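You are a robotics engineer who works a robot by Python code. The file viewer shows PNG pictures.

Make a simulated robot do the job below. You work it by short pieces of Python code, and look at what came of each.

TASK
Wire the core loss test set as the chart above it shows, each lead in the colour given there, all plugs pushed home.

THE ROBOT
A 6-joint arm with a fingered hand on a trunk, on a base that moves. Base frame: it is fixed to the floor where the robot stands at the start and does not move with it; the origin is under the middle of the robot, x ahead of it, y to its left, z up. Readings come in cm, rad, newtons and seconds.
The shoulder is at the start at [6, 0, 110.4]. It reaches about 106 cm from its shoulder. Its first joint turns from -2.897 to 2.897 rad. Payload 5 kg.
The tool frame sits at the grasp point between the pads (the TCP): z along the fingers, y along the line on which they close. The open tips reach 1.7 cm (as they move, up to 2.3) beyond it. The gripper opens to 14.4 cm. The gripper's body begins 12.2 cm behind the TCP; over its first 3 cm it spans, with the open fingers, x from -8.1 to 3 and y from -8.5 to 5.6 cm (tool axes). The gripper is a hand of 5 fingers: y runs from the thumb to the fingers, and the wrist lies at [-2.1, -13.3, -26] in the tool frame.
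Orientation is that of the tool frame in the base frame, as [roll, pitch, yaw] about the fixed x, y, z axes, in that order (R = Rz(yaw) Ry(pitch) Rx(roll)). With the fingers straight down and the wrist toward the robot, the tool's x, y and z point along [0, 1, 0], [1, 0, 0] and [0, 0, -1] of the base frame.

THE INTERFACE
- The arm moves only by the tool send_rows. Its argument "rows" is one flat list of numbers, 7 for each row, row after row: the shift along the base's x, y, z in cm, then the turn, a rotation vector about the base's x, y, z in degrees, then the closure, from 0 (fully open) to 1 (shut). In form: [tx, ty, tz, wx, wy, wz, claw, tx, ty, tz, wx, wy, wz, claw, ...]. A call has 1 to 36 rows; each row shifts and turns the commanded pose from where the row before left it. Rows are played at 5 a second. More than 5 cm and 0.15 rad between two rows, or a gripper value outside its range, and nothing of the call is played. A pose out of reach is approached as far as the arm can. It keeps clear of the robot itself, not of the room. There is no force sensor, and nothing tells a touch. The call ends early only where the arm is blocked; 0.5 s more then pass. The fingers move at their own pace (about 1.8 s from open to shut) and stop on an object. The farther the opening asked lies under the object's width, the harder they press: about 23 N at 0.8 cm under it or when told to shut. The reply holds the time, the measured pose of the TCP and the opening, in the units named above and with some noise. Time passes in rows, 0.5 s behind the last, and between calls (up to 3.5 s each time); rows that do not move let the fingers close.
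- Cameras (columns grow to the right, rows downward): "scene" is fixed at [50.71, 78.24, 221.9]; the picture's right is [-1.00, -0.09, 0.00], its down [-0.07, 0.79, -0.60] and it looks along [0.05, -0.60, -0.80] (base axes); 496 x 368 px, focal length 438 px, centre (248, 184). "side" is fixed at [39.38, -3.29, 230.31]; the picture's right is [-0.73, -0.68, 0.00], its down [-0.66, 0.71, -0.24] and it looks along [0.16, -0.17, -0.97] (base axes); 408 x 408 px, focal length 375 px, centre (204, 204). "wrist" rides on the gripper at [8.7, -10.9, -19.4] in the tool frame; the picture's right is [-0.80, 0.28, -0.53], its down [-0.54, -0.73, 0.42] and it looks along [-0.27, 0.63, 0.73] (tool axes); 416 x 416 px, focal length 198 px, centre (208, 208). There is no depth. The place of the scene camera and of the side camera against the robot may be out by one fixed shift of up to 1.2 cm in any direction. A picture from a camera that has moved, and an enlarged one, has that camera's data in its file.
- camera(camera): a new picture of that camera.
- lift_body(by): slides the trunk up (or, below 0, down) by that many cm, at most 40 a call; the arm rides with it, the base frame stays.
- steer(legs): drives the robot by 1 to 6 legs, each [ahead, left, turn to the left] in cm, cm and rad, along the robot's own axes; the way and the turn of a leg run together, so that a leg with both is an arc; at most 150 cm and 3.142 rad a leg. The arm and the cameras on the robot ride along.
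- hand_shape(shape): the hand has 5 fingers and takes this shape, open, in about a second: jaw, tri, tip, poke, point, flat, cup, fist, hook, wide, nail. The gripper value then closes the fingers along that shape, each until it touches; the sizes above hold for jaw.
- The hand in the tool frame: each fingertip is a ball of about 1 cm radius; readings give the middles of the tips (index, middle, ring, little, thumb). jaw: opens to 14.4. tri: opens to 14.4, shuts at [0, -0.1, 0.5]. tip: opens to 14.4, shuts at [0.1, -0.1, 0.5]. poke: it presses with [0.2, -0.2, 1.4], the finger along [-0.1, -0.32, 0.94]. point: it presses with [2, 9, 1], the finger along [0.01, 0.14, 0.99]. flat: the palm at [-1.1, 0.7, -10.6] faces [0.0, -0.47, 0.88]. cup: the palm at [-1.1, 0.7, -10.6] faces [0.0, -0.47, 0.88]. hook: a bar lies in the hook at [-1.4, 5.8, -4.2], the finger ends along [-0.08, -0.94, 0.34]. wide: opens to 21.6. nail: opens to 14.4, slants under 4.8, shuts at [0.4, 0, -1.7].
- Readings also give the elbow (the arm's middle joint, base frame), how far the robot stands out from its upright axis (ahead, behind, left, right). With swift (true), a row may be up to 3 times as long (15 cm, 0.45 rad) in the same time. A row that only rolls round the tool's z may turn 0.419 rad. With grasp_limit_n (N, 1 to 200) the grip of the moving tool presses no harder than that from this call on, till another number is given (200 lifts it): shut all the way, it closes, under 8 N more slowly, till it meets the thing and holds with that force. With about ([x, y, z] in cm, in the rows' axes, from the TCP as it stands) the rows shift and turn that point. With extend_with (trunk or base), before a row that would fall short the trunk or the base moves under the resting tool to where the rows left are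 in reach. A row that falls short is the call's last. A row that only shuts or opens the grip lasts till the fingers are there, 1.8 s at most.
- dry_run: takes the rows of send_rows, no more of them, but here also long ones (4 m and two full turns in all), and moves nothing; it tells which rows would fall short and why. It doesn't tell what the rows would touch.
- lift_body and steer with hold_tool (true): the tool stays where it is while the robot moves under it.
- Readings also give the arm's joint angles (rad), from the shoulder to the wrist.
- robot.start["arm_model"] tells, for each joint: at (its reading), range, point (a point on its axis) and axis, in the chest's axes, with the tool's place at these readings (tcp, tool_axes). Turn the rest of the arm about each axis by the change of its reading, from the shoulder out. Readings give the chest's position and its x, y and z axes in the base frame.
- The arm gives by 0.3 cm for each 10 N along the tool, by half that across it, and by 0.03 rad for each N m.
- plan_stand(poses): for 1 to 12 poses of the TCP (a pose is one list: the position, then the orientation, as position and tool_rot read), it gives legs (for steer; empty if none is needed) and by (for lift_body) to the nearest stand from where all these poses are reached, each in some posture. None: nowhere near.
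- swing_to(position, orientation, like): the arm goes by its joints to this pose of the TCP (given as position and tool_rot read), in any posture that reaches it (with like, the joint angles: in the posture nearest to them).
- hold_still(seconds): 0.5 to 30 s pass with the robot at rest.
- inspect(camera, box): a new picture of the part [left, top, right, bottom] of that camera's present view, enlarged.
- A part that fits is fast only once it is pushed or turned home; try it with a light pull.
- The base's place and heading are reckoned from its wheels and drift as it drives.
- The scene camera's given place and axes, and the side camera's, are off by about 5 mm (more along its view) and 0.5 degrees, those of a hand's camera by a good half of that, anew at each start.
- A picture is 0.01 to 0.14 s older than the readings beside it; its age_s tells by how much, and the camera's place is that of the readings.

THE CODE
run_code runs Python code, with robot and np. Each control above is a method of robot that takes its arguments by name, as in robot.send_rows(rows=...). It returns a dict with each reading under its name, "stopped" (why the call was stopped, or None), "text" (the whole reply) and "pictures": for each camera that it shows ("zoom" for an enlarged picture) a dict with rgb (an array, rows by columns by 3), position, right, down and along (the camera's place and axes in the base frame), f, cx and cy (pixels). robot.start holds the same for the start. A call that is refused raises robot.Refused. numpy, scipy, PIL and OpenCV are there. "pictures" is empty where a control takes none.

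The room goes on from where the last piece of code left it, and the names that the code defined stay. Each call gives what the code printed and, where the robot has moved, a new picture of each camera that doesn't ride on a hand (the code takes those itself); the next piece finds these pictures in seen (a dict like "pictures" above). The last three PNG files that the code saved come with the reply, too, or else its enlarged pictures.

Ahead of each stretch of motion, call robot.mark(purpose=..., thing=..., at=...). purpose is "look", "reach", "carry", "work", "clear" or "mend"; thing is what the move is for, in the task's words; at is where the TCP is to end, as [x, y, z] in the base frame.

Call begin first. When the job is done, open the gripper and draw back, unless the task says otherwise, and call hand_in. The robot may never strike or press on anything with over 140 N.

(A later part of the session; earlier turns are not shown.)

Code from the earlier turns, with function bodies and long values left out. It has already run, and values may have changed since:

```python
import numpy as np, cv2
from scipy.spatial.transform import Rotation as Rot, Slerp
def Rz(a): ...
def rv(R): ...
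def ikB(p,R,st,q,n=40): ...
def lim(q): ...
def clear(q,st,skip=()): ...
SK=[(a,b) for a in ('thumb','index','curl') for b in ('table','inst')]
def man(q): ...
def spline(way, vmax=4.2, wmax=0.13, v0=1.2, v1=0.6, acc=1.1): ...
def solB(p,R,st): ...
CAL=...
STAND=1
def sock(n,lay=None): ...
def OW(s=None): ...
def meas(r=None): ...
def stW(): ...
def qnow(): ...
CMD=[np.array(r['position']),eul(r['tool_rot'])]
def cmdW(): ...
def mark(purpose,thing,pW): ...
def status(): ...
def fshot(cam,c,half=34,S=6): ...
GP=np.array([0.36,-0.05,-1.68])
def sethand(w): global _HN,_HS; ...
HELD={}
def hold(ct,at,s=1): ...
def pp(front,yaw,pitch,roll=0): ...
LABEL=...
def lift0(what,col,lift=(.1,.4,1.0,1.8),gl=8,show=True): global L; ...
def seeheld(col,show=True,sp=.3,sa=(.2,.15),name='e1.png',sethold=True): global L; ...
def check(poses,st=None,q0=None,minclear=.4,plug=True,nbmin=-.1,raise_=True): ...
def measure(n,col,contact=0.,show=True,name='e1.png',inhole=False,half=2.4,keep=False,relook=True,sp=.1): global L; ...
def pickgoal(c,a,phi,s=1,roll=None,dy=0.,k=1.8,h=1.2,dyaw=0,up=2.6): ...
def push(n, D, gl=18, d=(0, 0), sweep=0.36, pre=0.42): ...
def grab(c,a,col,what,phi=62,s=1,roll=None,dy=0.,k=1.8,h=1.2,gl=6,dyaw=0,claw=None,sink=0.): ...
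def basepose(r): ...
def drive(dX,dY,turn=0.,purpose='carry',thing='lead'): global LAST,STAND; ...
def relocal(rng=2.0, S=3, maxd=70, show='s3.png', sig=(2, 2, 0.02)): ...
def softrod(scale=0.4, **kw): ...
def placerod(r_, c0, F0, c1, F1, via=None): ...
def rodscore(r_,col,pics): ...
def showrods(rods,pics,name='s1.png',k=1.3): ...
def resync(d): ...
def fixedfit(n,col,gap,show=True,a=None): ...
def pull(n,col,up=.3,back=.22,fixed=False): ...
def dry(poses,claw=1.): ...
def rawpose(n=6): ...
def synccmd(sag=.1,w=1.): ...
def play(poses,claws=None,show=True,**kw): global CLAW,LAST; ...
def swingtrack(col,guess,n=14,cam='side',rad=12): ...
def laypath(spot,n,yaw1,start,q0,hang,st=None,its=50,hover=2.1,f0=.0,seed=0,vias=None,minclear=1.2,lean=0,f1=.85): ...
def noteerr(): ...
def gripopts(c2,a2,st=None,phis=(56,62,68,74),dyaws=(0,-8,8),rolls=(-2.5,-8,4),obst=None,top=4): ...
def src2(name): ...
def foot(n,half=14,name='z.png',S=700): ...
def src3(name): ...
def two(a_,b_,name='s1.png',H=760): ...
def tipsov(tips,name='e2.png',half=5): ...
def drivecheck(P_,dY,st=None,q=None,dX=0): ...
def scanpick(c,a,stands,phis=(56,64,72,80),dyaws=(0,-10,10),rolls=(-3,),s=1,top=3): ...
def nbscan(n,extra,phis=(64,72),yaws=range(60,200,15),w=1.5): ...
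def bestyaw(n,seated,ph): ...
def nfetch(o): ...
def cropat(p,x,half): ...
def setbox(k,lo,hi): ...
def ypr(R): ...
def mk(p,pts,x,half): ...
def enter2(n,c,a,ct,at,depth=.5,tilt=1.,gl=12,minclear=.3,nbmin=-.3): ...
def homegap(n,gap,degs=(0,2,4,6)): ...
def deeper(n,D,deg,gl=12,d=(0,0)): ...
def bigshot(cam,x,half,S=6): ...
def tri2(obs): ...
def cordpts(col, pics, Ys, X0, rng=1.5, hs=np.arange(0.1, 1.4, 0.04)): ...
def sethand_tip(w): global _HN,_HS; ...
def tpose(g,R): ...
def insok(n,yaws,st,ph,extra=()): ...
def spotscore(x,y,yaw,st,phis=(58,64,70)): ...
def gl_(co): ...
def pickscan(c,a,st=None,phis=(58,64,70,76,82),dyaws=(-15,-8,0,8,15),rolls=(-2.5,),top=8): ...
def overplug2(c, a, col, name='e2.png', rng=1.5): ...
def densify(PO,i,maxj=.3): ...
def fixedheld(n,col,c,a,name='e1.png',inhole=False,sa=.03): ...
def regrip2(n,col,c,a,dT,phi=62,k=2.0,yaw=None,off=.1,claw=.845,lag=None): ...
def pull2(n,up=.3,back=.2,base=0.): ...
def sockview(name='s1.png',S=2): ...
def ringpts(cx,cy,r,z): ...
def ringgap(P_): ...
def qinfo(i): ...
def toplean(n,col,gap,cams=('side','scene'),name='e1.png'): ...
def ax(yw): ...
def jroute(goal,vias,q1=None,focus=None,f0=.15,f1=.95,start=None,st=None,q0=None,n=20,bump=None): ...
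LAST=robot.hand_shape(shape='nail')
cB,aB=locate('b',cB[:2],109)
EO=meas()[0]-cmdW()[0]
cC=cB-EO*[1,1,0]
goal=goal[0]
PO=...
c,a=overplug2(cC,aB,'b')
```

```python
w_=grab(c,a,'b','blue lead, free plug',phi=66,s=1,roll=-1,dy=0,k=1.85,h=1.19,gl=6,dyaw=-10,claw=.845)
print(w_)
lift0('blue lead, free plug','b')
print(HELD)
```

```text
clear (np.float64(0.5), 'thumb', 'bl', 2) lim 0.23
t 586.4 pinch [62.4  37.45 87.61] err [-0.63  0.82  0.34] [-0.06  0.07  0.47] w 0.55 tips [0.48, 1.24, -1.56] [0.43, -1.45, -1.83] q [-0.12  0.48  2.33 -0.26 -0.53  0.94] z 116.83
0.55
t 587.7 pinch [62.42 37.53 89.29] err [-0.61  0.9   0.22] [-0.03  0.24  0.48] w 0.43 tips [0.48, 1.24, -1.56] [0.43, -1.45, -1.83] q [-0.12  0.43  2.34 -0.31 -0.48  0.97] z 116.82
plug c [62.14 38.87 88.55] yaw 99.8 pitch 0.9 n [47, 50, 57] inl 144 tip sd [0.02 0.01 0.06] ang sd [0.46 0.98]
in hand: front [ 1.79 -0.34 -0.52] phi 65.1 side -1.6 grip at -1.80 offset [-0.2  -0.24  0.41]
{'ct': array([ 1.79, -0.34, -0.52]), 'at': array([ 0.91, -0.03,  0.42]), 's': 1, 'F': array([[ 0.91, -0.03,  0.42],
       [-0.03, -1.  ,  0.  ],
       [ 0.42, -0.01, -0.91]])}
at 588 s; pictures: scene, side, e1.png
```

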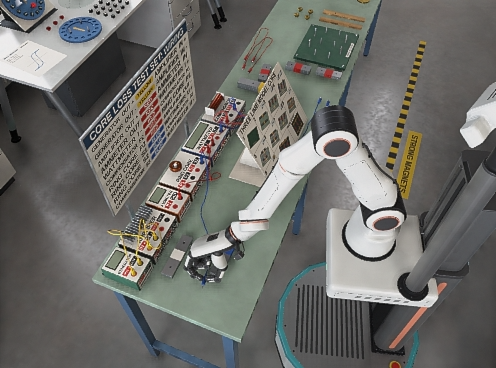

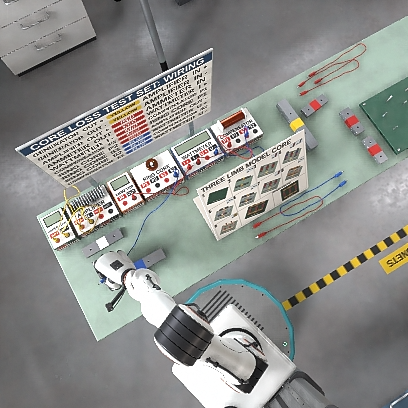

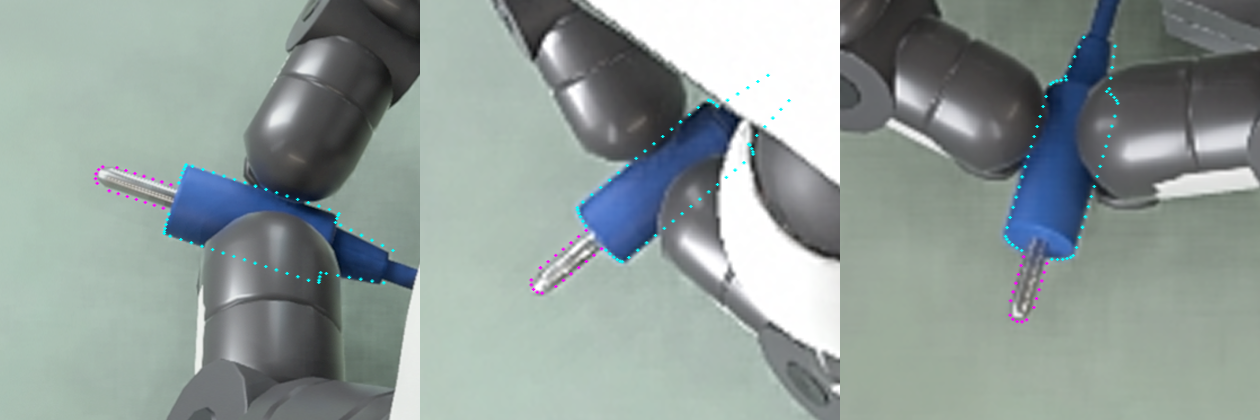

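```python
sethand(.5)
st=stW();st2=(11.,-54.,st[2],st[3])
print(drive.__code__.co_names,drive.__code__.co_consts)
print(insok('CS2',[222,228,234,240,246],st2,68))
for X_,Y_,Z_,yw,pt in [(75,26,119,228,80),(75,26,119,215,70),(76,26,118,234,85)]:
    Pk=pp([X_,Y_,Z_],yw,pt);q=solB(*Pk,st);print((X_,Y_,Z_,yw,pt),q,None if q is None else (round(lim(q),2),round(man(q),1)))
    try:print(drivecheck(Pk,-62))
    except Exception as e:print(e)
Pf=pp(sock('CS2')+[0,0,2.1],236,90);print(solB(*Pf,st2))
```

```text
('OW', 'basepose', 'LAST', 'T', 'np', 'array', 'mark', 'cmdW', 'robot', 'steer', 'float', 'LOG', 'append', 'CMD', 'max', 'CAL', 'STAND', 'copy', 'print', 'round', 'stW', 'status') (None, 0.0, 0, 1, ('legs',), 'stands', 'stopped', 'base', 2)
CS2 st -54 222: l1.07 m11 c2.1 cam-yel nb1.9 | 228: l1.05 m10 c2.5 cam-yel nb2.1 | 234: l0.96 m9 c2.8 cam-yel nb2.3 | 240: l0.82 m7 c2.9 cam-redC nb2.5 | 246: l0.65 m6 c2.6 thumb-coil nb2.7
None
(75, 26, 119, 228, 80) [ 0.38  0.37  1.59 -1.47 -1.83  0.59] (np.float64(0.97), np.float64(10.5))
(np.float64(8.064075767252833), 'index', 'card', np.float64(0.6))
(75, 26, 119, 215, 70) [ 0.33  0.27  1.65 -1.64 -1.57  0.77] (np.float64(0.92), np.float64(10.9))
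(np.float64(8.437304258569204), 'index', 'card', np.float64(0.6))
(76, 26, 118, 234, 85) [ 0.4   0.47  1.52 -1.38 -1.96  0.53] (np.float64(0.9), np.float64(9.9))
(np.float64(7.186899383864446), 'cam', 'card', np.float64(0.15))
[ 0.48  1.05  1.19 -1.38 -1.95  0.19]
at 588 s; pictures: none, as the robot has not moved
```

```python
Pk=pp([75.5,26,116],226,78);print(drivecheck(Pk,-62))
g_=cmdW()[0]+cmdW()[1]@GP
way=jroute(Pk,[g_+[1.2,-1.8,5],[68,30,105]],f0=.1,f1=.97)
PO=spline([cmdW()]+way);i=check(PO,raise_=False);print(np.round(np.array(i['qs'])[::2],2))
anch=sock('RS2')+[0,0,3.7]
def boot(P_):
    return P_[0]+P_[1]@(HELD['ct']-3.7*HELD['at'])
print([ (np.round(boot(P_),0).tolist(),np.round(P_[1]@-HELD['at'],1).tolist(),round(np.linalg.norm(boot(P_)-anch))) for P_ in PO[::3]])
dry(PO)
```

```text
(np.float64(5.5319362514344235), 'index', 'card', np.float64(0.6))
n 24 lim 0.16 man 4.8 jump 0.12 clear 2.8 thumb-bl@0 seated 11.5 plug 2.6
[[-0.08  0.4   2.34 -0.4  -0.46  1.02]
 [-0.02  0.32  2.37 -0.54 -0.53  1.05]
 [ 0.07  0.29  2.4  -0.6  -0.75  0.95]
 [ 0.16  0.29  2.4  -0.67 -0.95  0.86]
 [ 0.24  0.3   2.37 -0.75 -1.13  0.76]
 [ 0.3   0.32  2.32 -0.85 -1.28  0.68]
 [ 0.34  0.34  2.24 -0.96 -1.39  0.6 ]
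 [ 0.37  0.35  2.15 -1.08 -1.48  0.53]
 [ 0.38  0.35  2.03 -1.21 -1.55  0.49]
 [ 0.38  0.36  1.9  -1.35 -1.61  0.47]
 [ 0.37  0.37  1.76 -1.45 -1.67  0.48]
 [ 0.37  0.38  1.65 -1.51 -1.73  0.53]]
[([63.0, 34.0, 90.0], [0.2, -1.0, 0.0], 44), ([65.0, 32.0, 96.0], [0.3, -0.9, 0.1], 41), ([67.0, 31.0, 100.0], [0.5, -0.8, 0.2], 39), ([68.0, 29.0, 103.0], [0.6, -0.7, 0.4], 38), ([70.0, 29.0, 107.0], [0.6, -0.5, 0.6], 38), ([71.0, 28.0, 110.0], [0.5, -0.3, 0.8], 38), ([73.0, 27.0, 114.0], [0.3, -0.1, 0.9], 39), ([75.0, 27.0, 118.0], [0.2, 0.1, 1.0], 40)]
every row is in reach
fingertips at the last pose, as now bent (base frame): [[79.8, 3.6, 117.9], [76.7, 0.2, 123.3], [77.5, 0.0, 125.8], [77.8, 0.2, 127.5], [80.9, 1.1, 118.0]]
at 588 s; pictures: scene, side
```

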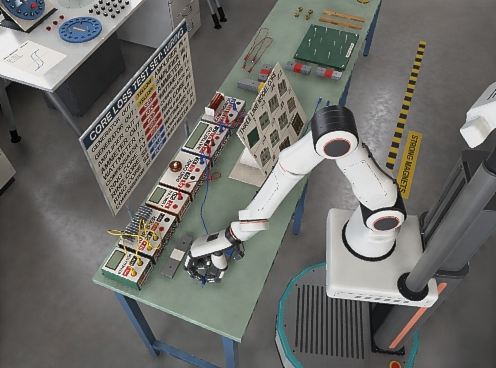

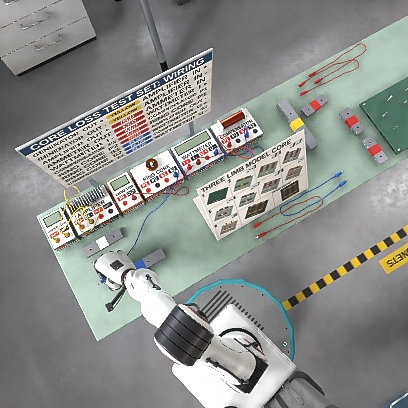

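```python
mark('carry','blue lead to '+LABEL['CS2'],Pk[0])
play(PO,1.0,grasp_limit_n=10)
seeheld('b')
pA=fshot('side',[78,10,102],half=70,S=4);pB=fshot('scene',[78,10,102],half=60,S=4)
two(pA['rgb'],pB['rgb'])
```

```text
t 593.3 pinch [ 74.73  27.   118.17] err [-0.54  0.87  0.32] [-0.3  -0.28 -0.43] w 0.4 tips [0.53, 1.13, -1.68] [0.25, -1.56, -1.83] q [ 0.35  0.36  1.65 -1.52 -1.72  0.54] z 116.83
plug c [ 75.39  26.45 115.77] yaw -136.7 pitch 74.0 n [47, 0, 30] inl 67 tip sd [0.08 0.11 0.16] ang sd [0.88 0.31]
in hand: front [ 1.69 -0.18 -0.28] phi 69.1 side -0.9 grip at -1.74 offset [-0.3  -0.1   0.78]
at 593 s; pictures: scene, side, e1.png, s1.png
```

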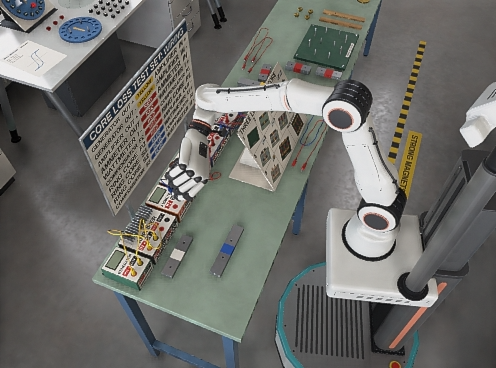

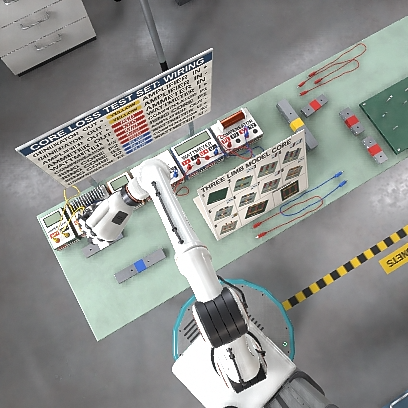

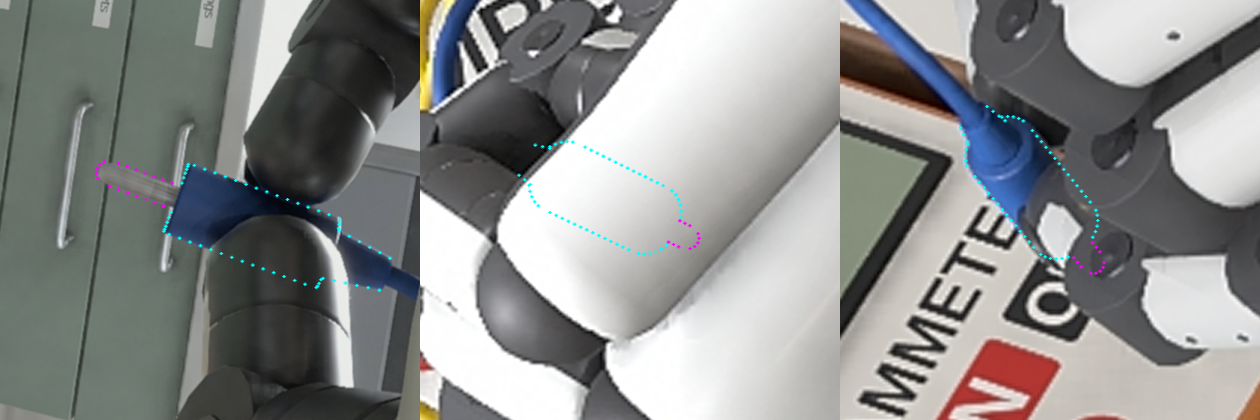

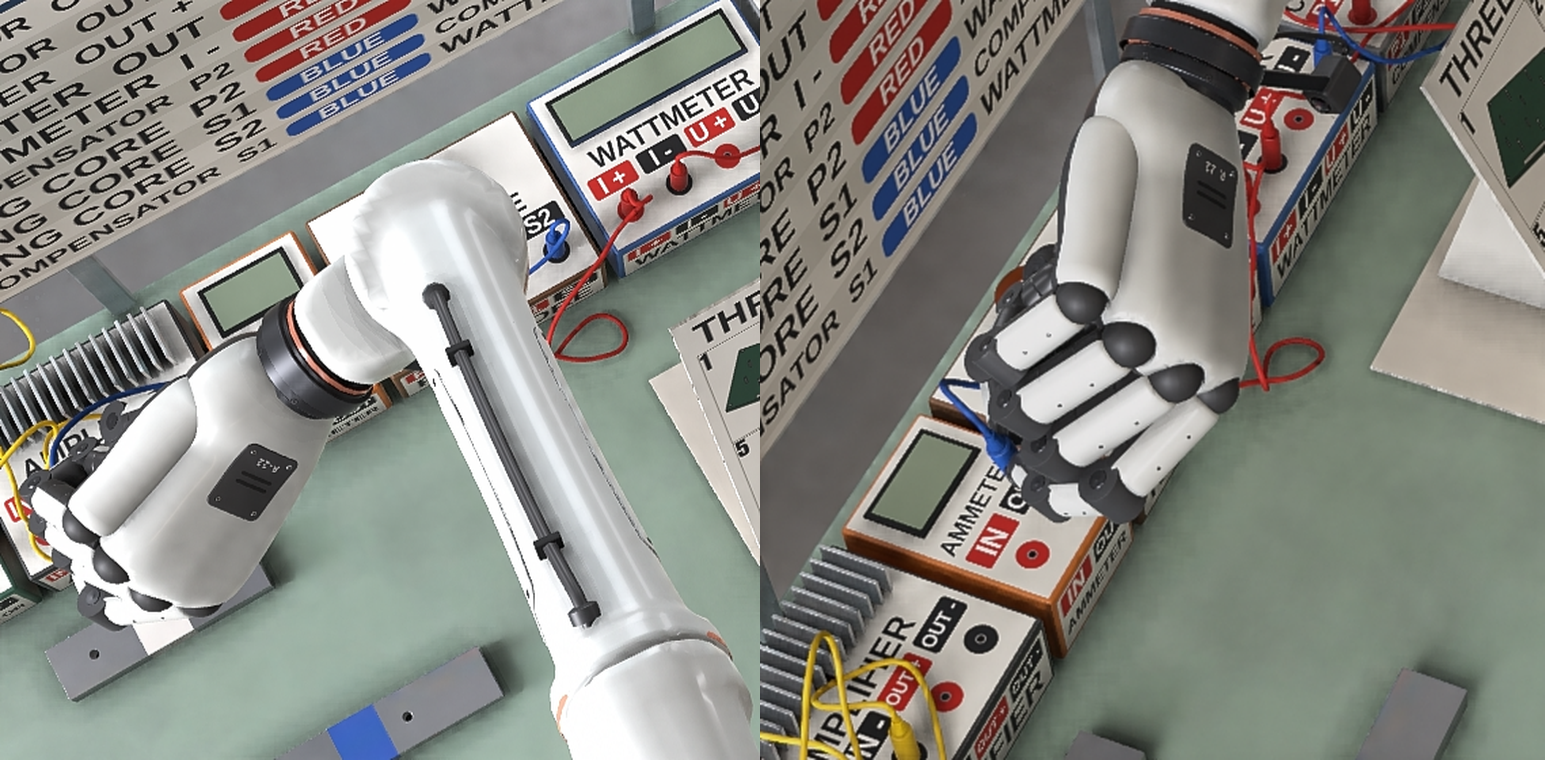

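```python
st=stW()
def holdcheck(P_,dY,dX=0,q=None,st0=None):
    st0=st0 or stW();q=solB(*P_,st0) if q is None else ikB(*P_,st0,q)[0];out=[]
    for u in np.linspace(0,1,13):
        s_=(st0[0]+u*dX,st0[1]+u*dY,st0[2],st0[3]);q,ok=ikB(*P_,s_,q)
        if not ok:return 'fail at %.2f'%u
        out.append((lim(q),man(q),clear(q,s_,SK),q))
    return 'lim %.2f man %.1f clear %s q0 %s q1 %s'%(min(o[0] for o in out),min(o[1] for o in out),min((o[2] for o in out),key=lambda z:z[0]),out[0][3],out[-1][3])
for X_,Y_,Z_,yw,pt in [(74,-20,128,226,78),(74,-20,128,205,78),(74,-14,130,215,78),(74,-24,126,200,75),(72,-20,128,190,78)]:
    Pm=pp([X_,Y_,Z_],yw,pt);print((X_,Y_,Z_,yw,pt),round(np.linalg.norm(boot(Pm)-anch),1),holdcheck(Pm,-62,q=qnow()))
```

```text
(74, -20, 128, 226, 78) 39.6 fail at 0.00
(74, -20, 128, 205, 78) 39.6 lim 0.29 man 4.4 clear (np.float64(16.819976338213355), 'index', 'card') q0 [ 1.1   0.71  0.86 -1.01 -2.57  1.23] q1 [-0.    0.06  1.78 -1.66 -1.01  0.68]
(74, -14, 130, 215, 78) 39.7 lim -0.01 man 2.5 clear (np.float64(18.734236599191362), 'index', 'card') q0 [ 1.02  0.7   0.82 -0.74 -2.87  1.49] q1 [-0.06  0.18  1.58 -1.66 -1.16  0.76]
(74, -24, 126, 200, 75) 39.4 lim 0.36 man 4.2 clear (np.float64(14.95659986630287), 'index', 'card') q0 [ 1.14  0.77  0.78 -1.09 -2.51  1.23] q1 [ 0.05  0.02  1.84 -1.7  -0.97  0.71]
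(72, -20, 128, 190, 78) 40.1 lim 0.54 man 5.9 clear (np.float64(16.581547032480536), 'index', 'card') q0 [ 1.14  0.44  1.28 -1.32 -2.1   0.87] q1 [-0.14 -0.09  1.94 -1.84 -0.58  0.76]
at 593 s; pictures: none, as the robot has not moved
```

```python
sethand(.5)
Pm=pp([73,-21,127],196,78);print(holdcheck(Pm,-63,q=qnow()))
way=jroute(Pm,[[73.5,13,128.5],[73,-4,133]],f0=0.0,f1=.8)
PO=spline([cmdW()]+way);i=check(PO);print(np.round(np.array(i['qs'])[::3],2))
print([round(np.linalg.norm(boot(P_)-anch)) for P_ in PO]);dry(PO)
mark('carry','blue lead to '+LABEL['CS2'],Pm[0])
play(PO,1.0,grasp_limit_n=10)
pA=fshot('side',[78,-12,108],half=70,S=4);pB=fshot('scene',[78,-12,108],half=60,S=4)
two(pA['rgb'],pB['rgb'])
```

```text
lim 0.59 man 6.9 clear (np.float64(15.740702845899897), 'index', 'card') q0 [ 1.14  0.57  1.11 -1.23 -2.27  0.97] q1 [-0.07 -0.03  1.9  -1.72 -0.75  0.66]
n 16 lim 0.59 man 6.9 jump 0.08 clear 11.2 cam-card@0 seated 24.4 plug 13.7
[[ 0.39  0.37  1.62 -1.5  -1.77  0.58]
 [ 0.55  0.25  1.62 -1.43 -1.9   0.72]
 [ 0.76  0.21  1.57 -1.36 -1.98  0.82]
 [ 0.95  0.27  1.44 -1.34 -2.05  0.88]
 [ 1.09  0.46  1.23 -1.28 -2.19  0.93]
 [ 1.14  0.57  1.11 -1.23 -2.27  0.97]]
[40, 40, 40, 40, 40, 40, 40, 40, 40, 40, 40, 40, 40, 39, 39, 39]
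every row is in reach
fingertips at the last pose, as now bent (base frame): [[63.0, -40.3, 128.9], [58.2, -41.5, 134.0], [58.6, -41.8, 136.4], [59.0, -42.1, 138.3], [62.8, -42.9, 129.2]]
t 597.6 pinch [ 71.83 -20.29 129.16] err [-0.71  0.73  0.28] [-0.29 -0.09 -0.33] w 0.39 tips [0.53, 1.13, -1.68] [0.26, -1.54, -1.83] q [ 1.14  0.53  1.17 -1.25 -2.25  0.94] z 116.79
at 598 s; pictures: scene, side, s1.png
```

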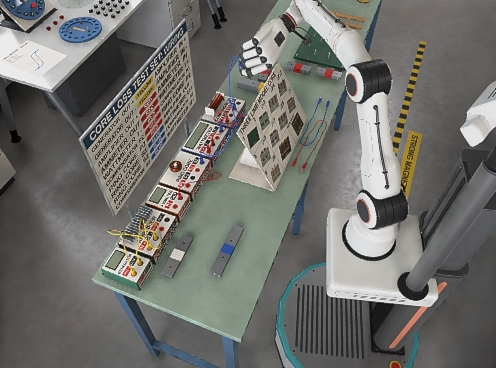

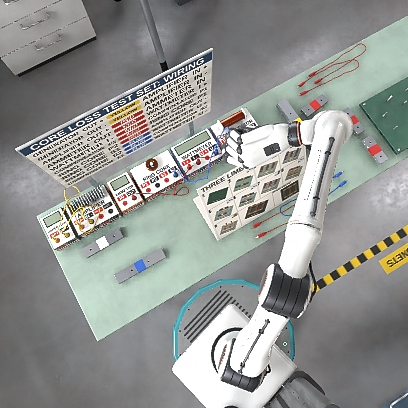

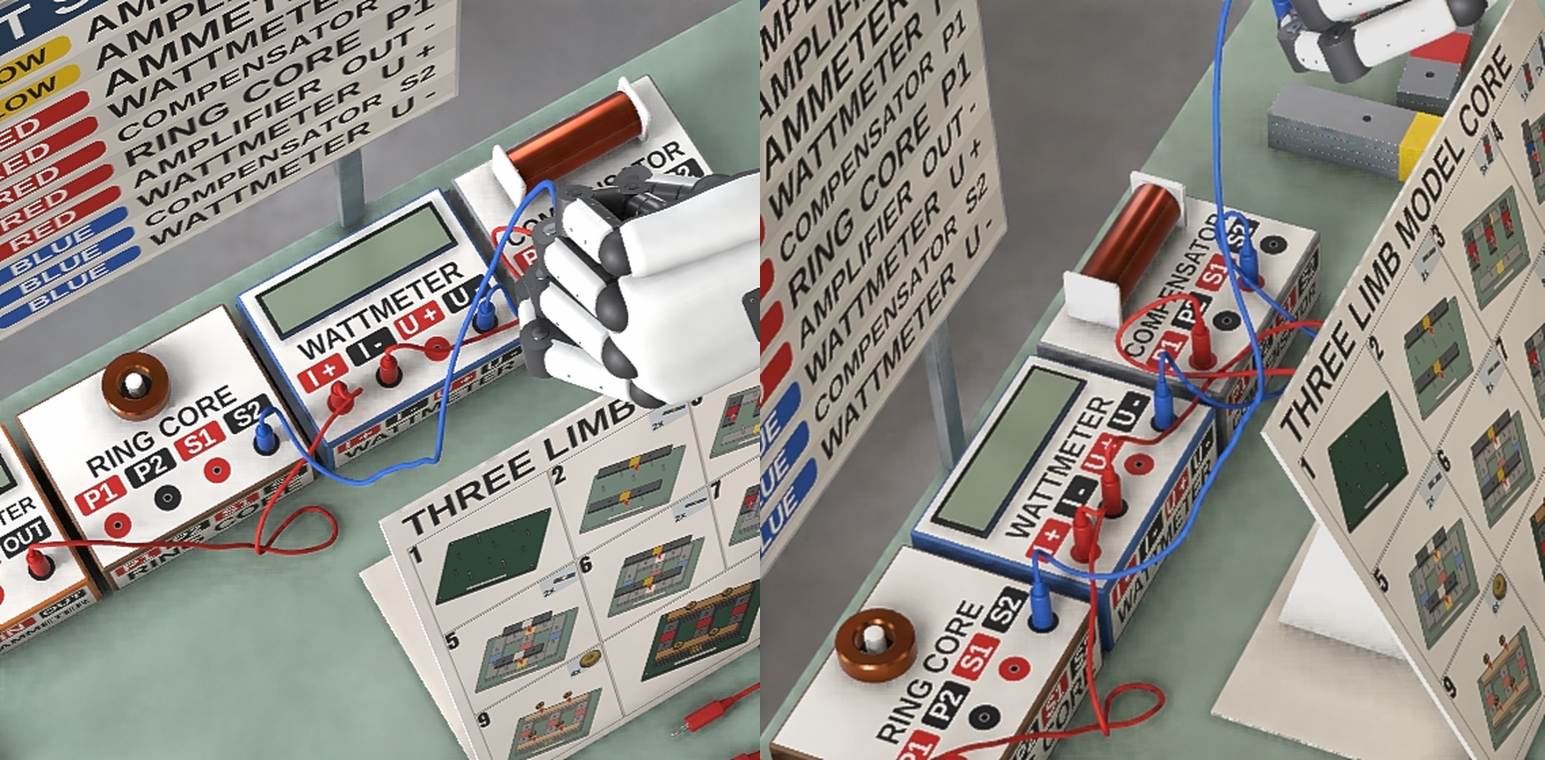

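```python
def drive_hold(dX,dY,thing,purpose='carry'):
    global robot
    real=robot;keep=[CMD[0].copy(),CMD[1].copy()];e0=meas()[0]-cmdW()[0];pW=cmdW()[0].copy()
    class Px:
        def __getattr__(s,k):return getattr(real,k)
        def steer(s,legs):return real.steer(legs=legs,hold_tool=True)
        def mark(s,purpose,thing,at):return real.mark(purpose=purpose,thing=thing,at=[float(x) for x in keep[0]])
    robot=Px()
    try:drive(dX,dY,purpose=purpose,thing=thing)
    finally:robot=real
    CMD[0],CMD[1]=keep;print('err before',e0,'after');status();print(LAST['text'][:300])
drive_hold(0,-63.5,'blue lead to '+LABEL['CS2'])
```

```text
stopped None base [ 10.96 -55.08   0.24 116.77]
t 611.1 pinch [ 72.05 -20.96 128.98] err [ 0.51 64.31  0.09] [-0.46  0.06 -0.12] w 0.33 tips [0.53, 1.13, -1.68] [0.29, -1.5, -1.72] q [-0.11 -0.04  1.9  -1.75 -0.71  0.69] z 116.77
err before [-0.71  0.73  0.28] after
t 611.1 pinch [ 72.05 -20.96 128.98] err [-0.47  0.03  0.09] [-0.46  0.05 -1.33] w 0.33 tips [0.53, 1.13, -1.68] [0.29, -1.5, -1.72] q [-0.11 -0.04  1.9  -1.75 -0.71  0.69] z 116.77
t: 611.1
position: [64.41, -42.22, 128.36]
tool_rot: [3.127, 0.993, 3.062]
gripper_width: 0.33
shape: nail
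fingertips: [[0.53, 1.13, -1.68], [-1.15, -0.25, -8.34], [-3.5, -0.58, -9.29], [-5.23, -0.8, -9.95], [0.29, -1.5, -1.72]]
joint angles: [-0.112, -0.042, 0.0, 1.902, -1.752, -0.709, 0.693]
elbow
at 611 s; pictures: scene, side
```

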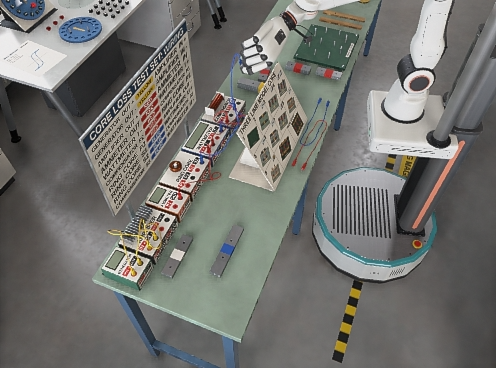

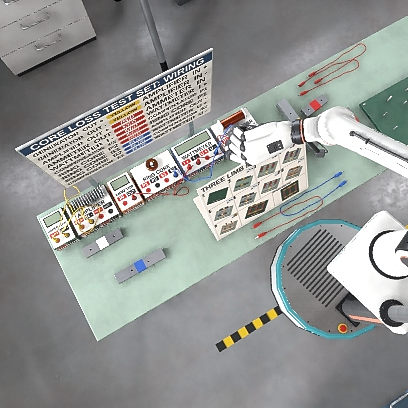

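```python
A_,t_=OW();pm,Rm=meas();pc,Rc=cmdW()
pn=np.r_[pm[:2],pc[2]];Rn=Rz(rv(Rm@Rc.T)[2])@Rc
CMD[0]=A_.T@(pn-t_);CMD[1]=A_.T@Rn;status()
seeheld('b')
print(CAL['stands'][STAND],STAND)
sockview()
```

```text
t 611.1 pinch [ 72.05 -20.96 128.98] err [ 0.   -0.    0.09] [-0.46  0.06 -0.  ] w 0.33 tips [0.53, 1.13, -1.68] [0.29, -1.5, -1.72] q [-0.11 -0.04  1.9  -1.75 -0.71  0.69] z 116.77
plug c [ 72.19 -21.2  127.16] yaw -167.1 pitch 73.2 n [46, 0, 13] inl 45 tip sd [0.13 0.18 0.13] ang sd [1.36 1.49]
in hand: front [ 1.84 -0.31 -0.74] phi 73.9 side -0.4 grip at -1.69 offset [-0.14 -0.25  0.47]
[-0.83 -0.7   0.03] 7
at 611 s; pictures: e1.png, s1.png
```

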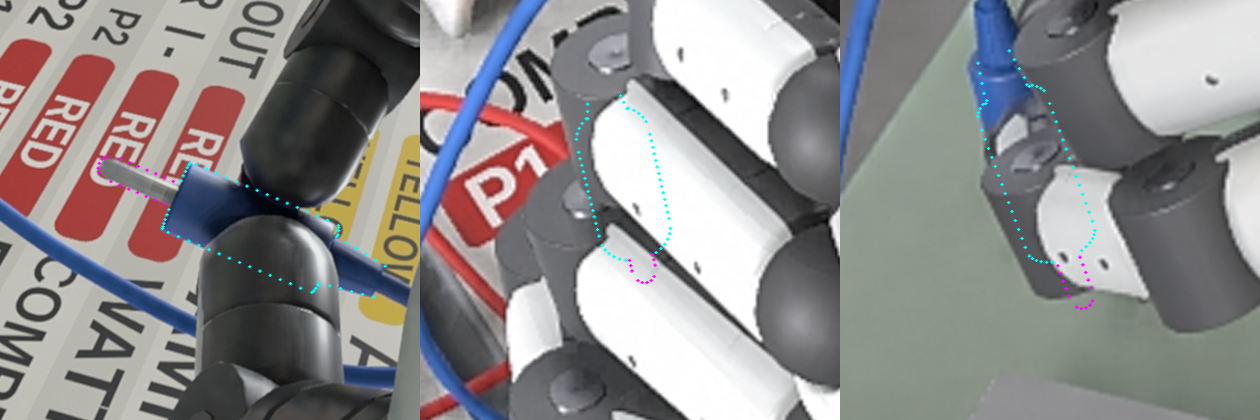

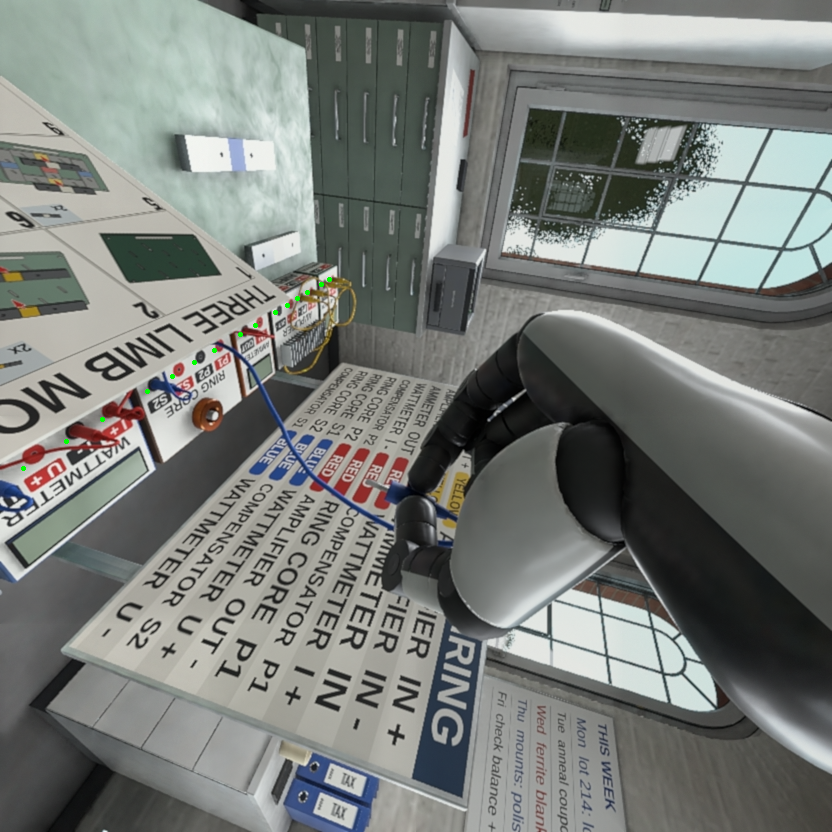

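```python
relocal(rng=2.5)
print(CAL['stands'][STAND],stW());sockview()
```

```text
['RP1', 'RP2', 'RS1'] [36.2  1.4  1.4] stand [ 0.4  -2.58  0.02] [ 12.36 -57.43   0.26 116.77]
['RP1', 'RP2', 'RS1', 'WU+'] [0.3 0.2 0.5 0.5] stand [ 0.43 -2.4   0.01] [ 12.19 -57.3    0.26 116.77]
[-0.4  -3.1   0.04] (np.float64(12.189323560058195), np.float64(-57.30458796899672), np.float64(0.2566544148741065), np.float64(116.76999999999998))
at 611 s; pictures: s3.png, s1.png
```

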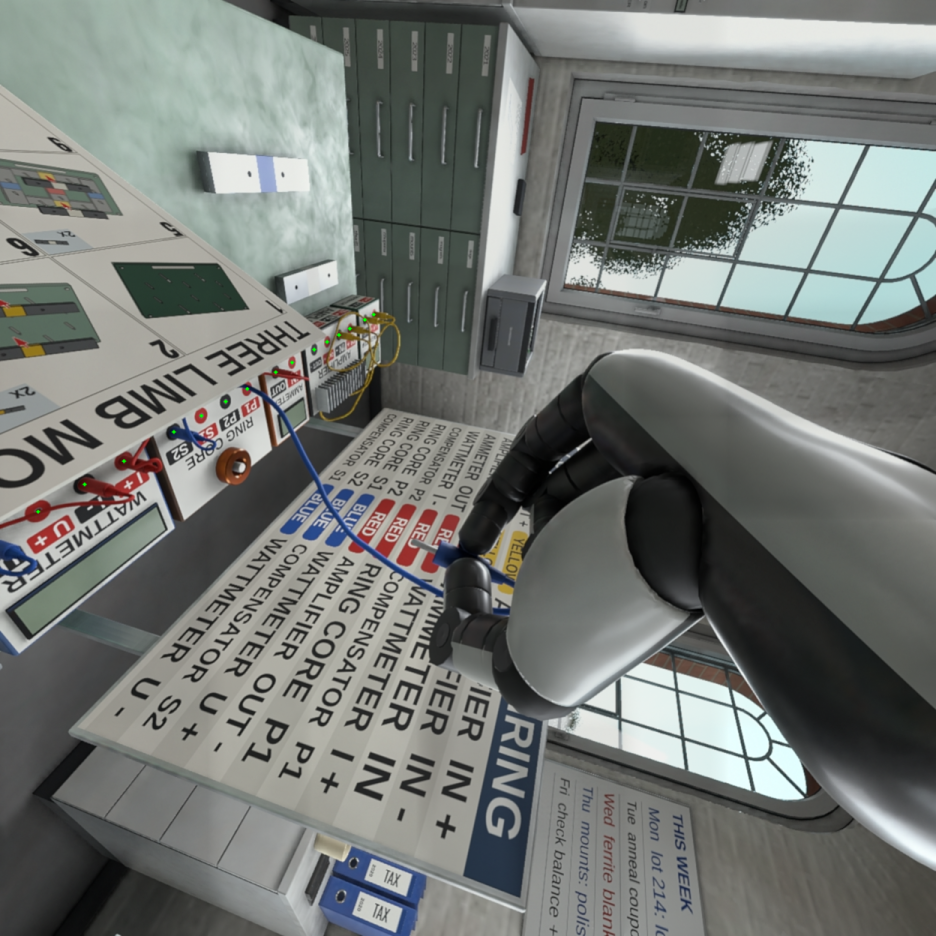

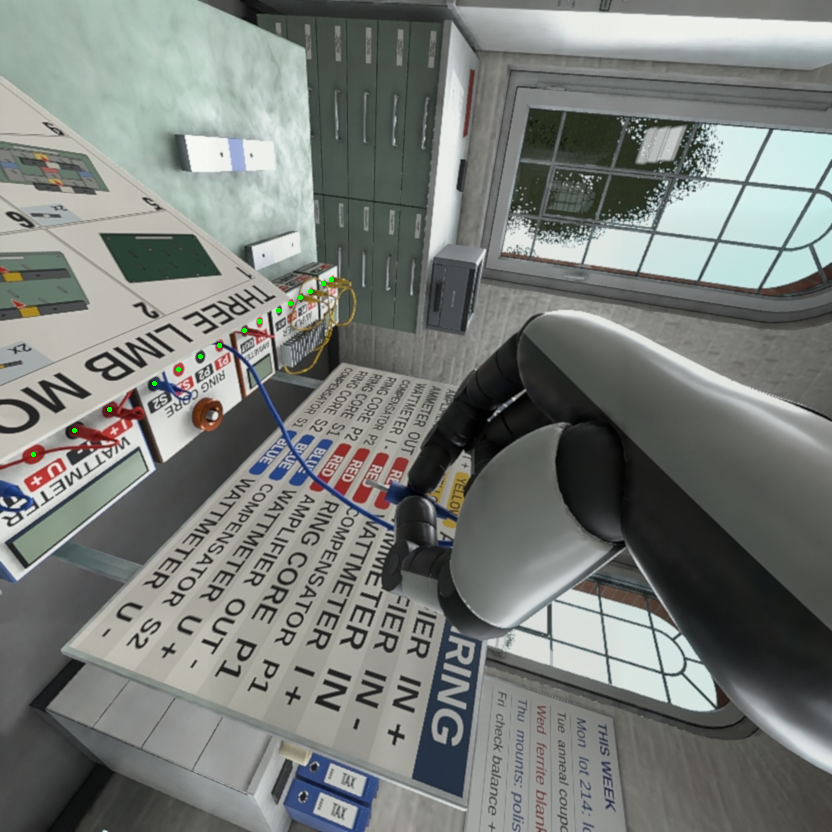

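```python
seeheld('b');print(HELD)
sethand(.5);st=stW()
insok('CS2',[216,222,228,234,240,246],st,72)
pA=fshot('side',[80,-33,95],half=45,S=5);pB=fshot('scene',[80,-33,95],half=36,S=6)
two(pA['rgb'],pB['rgb'])
```

```text
plug c [ 73.04 -22.34 126.96] yaw 179.2 pitch 76.8 n [43, 0, 19] inl 54 tip sd [0.1  0.16 0.13] ang sd [0.9  0.95]
in hand: front [ 1.85 -0.27 -0.6 ] phi 69.7 side 2.8 grip at -1.76 offset [-0.16 -0.3   0.47]
{'ct': array([ 1.85, -0.27, -0.6 ]), 'at': array([0.94, 0.05, 0.35]), 's': 1, 'F': array([[ 0.94,  0.05,  0.35],
       [ 0.05, -1.  , -0.  ],
       [ 0.35,  0.02, -0.94]])}
CS2 st -57 216: l0.88 m12 c0.3 cam-yel nb1.6 | 222: l0.99 m11 c0.9 cam-yel nb1.9 | 228: l1.07 m10 c1.5 cam-yel nb2.1 | 234: l0.99 m9 c1.4 cam-redC nb2.3 | 240: l0.86 m8 c1.4 cam-redC nb2.5 | 246: l0.71 m7 c1.4 cam-redC nb2.7
at 611 s; pictures: e1.png, s1.png
```

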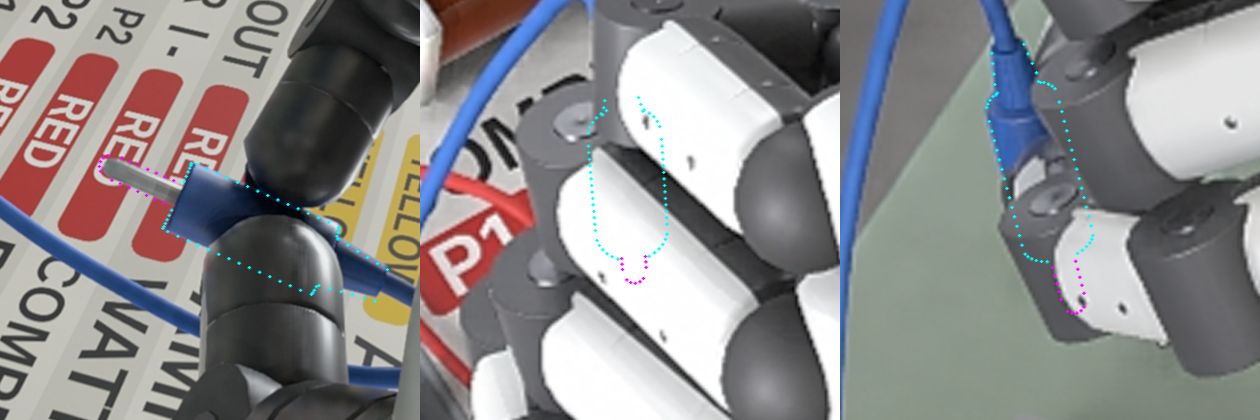

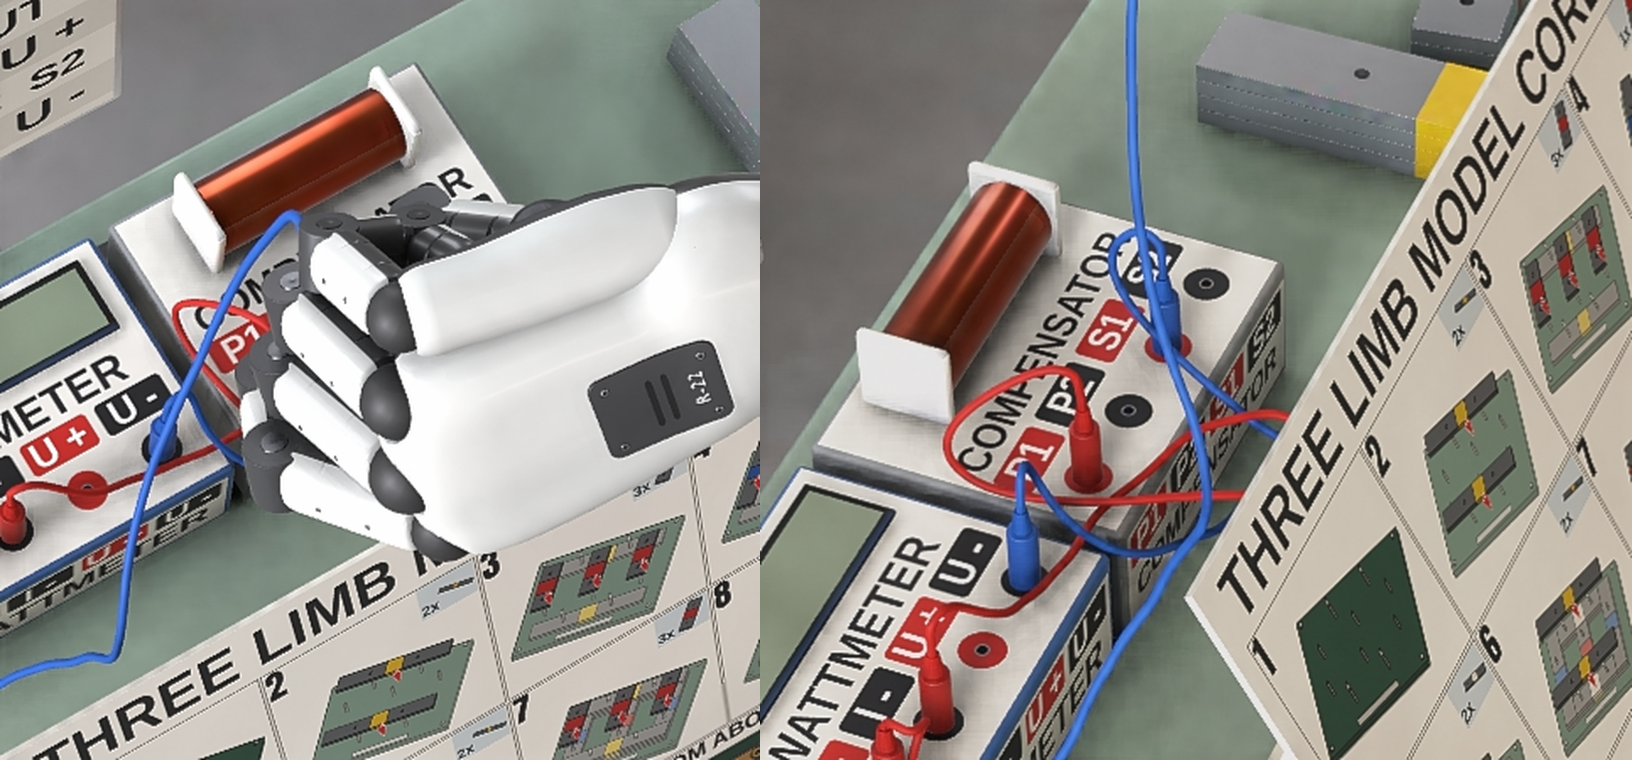

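```python
hold(np.array([1.83,-.3,-.6]),np.array([np.sin(np.radians(71)),0,np.cos(np.radians(71))]))
sethand(.5);so=sock('CS2')
Ph=pp(so+[0,0,2.2],236,90)
way=jroute(Ph,[[75,-33,118],[78.2,-42,106],[79.2,-43.3,97.5],[81.2,-42.6,94.8]],focus=HELD['ct'],f0=0,f1=.6,n=28)
PO=spline([cmdW()]+way,vmax=3.2,v1=.4,acc=.8);i=check(PO,raise_=False)
print([(np.round(P_[0]+P_[1]@HELD['ct'],1).tolist(),np.round(clear(q,stW(),SK)[0],1),clear(q,stW(),SK)[1:]) for P_,q in zip(PO,i['qs'])]);dry(PO)
```

```text
n 17 lim 0.65 man 7.6 jump 0.19 clear -0.2 index-card@11 seated 2.6 plug 0.8
[([73.1, -23.8, 126.1], np.float64(14.8), ('index', 'card')), ([73.4, -25.7, 124.6], np.float64(13.3), ('index', 'card')), ([73.9, -28.2, 122.6], np.float64(11.3), ('index', 'card')), ([74.4, -30.6, 120.4], np.float64(9.3), ('index', 'card')), ([75.0, -32.9, 118.1], np.float64(7.2), ('index', 'card')), ([75.6, -35.1, 115.8], np.float64(5.0), ('index', 'card')), ([76.3, -37.3, 113.5], np.float64(2.8), ('index', 'card')), ([77.0, -39.4, 111.0], np.float64(0.4), ('index', 'card')), ([77.7, -41.1, 108.4], np.float64(-0.0), ('index', 'card')), ([78.3, -42.1, 105.4], np.float64(0.1), ('index', 'card')), ([78.6, -42.8, 102.3], np.float64(-0.1), ('index', 'card')), ([78.9, -43.2, 99.4], np.float64(-0.2), ('index', 'card')), ([79.4, -43.2, 96.9], np.float64(-0.0), ('index', 'card')), ([80.6, -42.9, 95.2], np.float64(0.8), ('index', 'card')), ([81.8, -42.3, 94.6], np.float64(2.0), ('index', 'card')), ([82.8, -41.7, 94.4], np.float64(2.9), ('index', 'card')), ([83.3, -41.4, 94.3], np.float64(3.4), ('thumb', 'coil'))]
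every row is in reach
fingertips at the last pose, as now bent (base frame): [[65.1, -63.2, 96.0], [61.3, -67.7, 99.8], [61.4, -68.1, 102.3], [61.4, -68.3, 104.2], [66.7, -65.3, 96.3]]
at 611 s; pictures: scene, side
```

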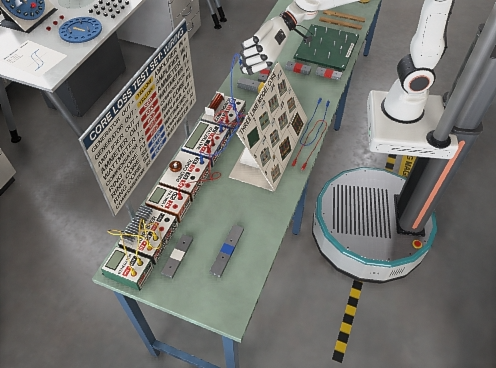

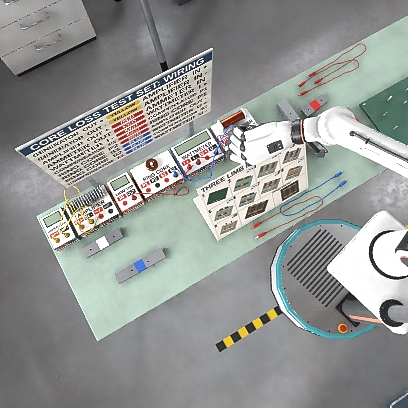

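```python
Ph=pp(so+[0,0,2.2],234,90)
way=jroute(Ph,[[75,-31,118.5],[79.6,-40.5,108.5],[80.7,-43.5,98],[81.8,-42.9,95]],focus=HELD['ct'],f0=0,f1=.85,n=28)
PO=spline([cmdW()]+way,vmax=3.2,v1=.4,acc=.8);i=check(PO,raise_=False)
print([(np.round(P_[0]+P_[1]@HELD['ct'],1).tolist(),float(np.round(clear(q,stW(),SK)[0],1))) for P_,q in zip(PO,i['qs'])])
if i['clear'][0]>1.3:
    mark('carry','blue lead to '+LABEL['CS2'],Ph[0])
    play(PO,1.0,grasp_limit_n=10)
    pA=fshot('side',[80,-30,92],half=50,S=5);pB=fshot('scene',[80,-30,92],half=38,S=6)
    two(pA['rgb'],pB['rgb'])
```

```text
n 17 lim 0.63 man 7.4 jump 0.14 clear 1.3 index-card@12 seated 2.5 plug 0.8
[([73.1, -23.6, 125.9], 14.7), ([73.4, -25.3, 124.3], 13.1), ([73.9, -27.4, 122.1], 11.0), ([74.6, -29.6, 119.9], 8.9), ([75.3, -31.8, 117.7], 7.0), ([76.3, -34.1, 115.6], 5.3), ([77.5, -36.4, 113.6], 3.8), ([78.6, -38.5, 111.5], 2.6), ([79.5, -40.3, 108.9], 2.0), ([79.9, -41.6, 106.0], 1.8), ([80.1, -42.6, 103.0], 1.5), ([80.4, -43.3, 100.1], 1.3), ([80.8, -43.5, 97.7], 1.3), ([81.3, -43.2, 95.8], 1.5), ([82.2, -42.6, 94.7], 2.2), ([82.9, -41.9, 94.4], 2.9), ([83.3, -41.4, 94.3], 3.3)]
at 611 s; pictures: none, as the robot has not moved
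```

```python
way=jroute(Ph,[[75,-31,118.5],[79.8,-40.5,108.5],[81.2,-43.4,98],[82.1,-42.7,95]],focus=HELD['ct'],f0=0,f1=.85,n=28)
PO=spline([cmdW()]+way,vmax=3.2,v1=.4,acc=.8);i=check(PO,minclear=1.5)
mark('carry','blue lead to '+LABEL['CS2'],Ph[0])
play(PO,1.0,grasp_limit_n=10)
pA=fshot('side',[80,-30,92],half=50,S=5);pB=fshot('scene',[80,-30,92],half=38,S=6)
two(pA['rgb'],pB['rgb'])
r_=measure('CS2','b');print(r_)
```

```text
n 17 lim 0.63 man 7.4 jump 0.14 clear 1.7 index-card@11 seated 2.5 plug 0.8
t 615.4 pinch [ 82.89 -42.06  96.02] err [ 0.09 -0.38 -0.04] [-0.25 -0.13 -0.29] w 0.28 tips [0.55, 1.04, -1.48] [0.29, -1.5, -1.72] q [ 0.45  0.99  1.36 -1.33 -1.86 -0.02] z 116.84
sockets 1 / 1 dvW [-0.01  0.    0.01] [ 0.02 -0.01  0.02] med 0.1
n [40, 41, 61] inl 136 dw [0.01 0.09 0.09] | in hand [ 1.8  -0.36 -0.53] phi 68.3 side -2.0 moved tip [-0.06 -0.11  0.13] | tip-sock [0.16 0.15 0.92] sd [0.02 0.03] gap 2.32 lean [-3.21 -0.99]
(array([ 83.41, -41.26,  94.44]), array([ 0.06,  0.02, -1.  ]), array([ 1.8 , -0.36, -0.53]), array([ 0.93, -0.04,  0.37]))
at 615 s; pictures: scene, side, s1.png, e1.png
```

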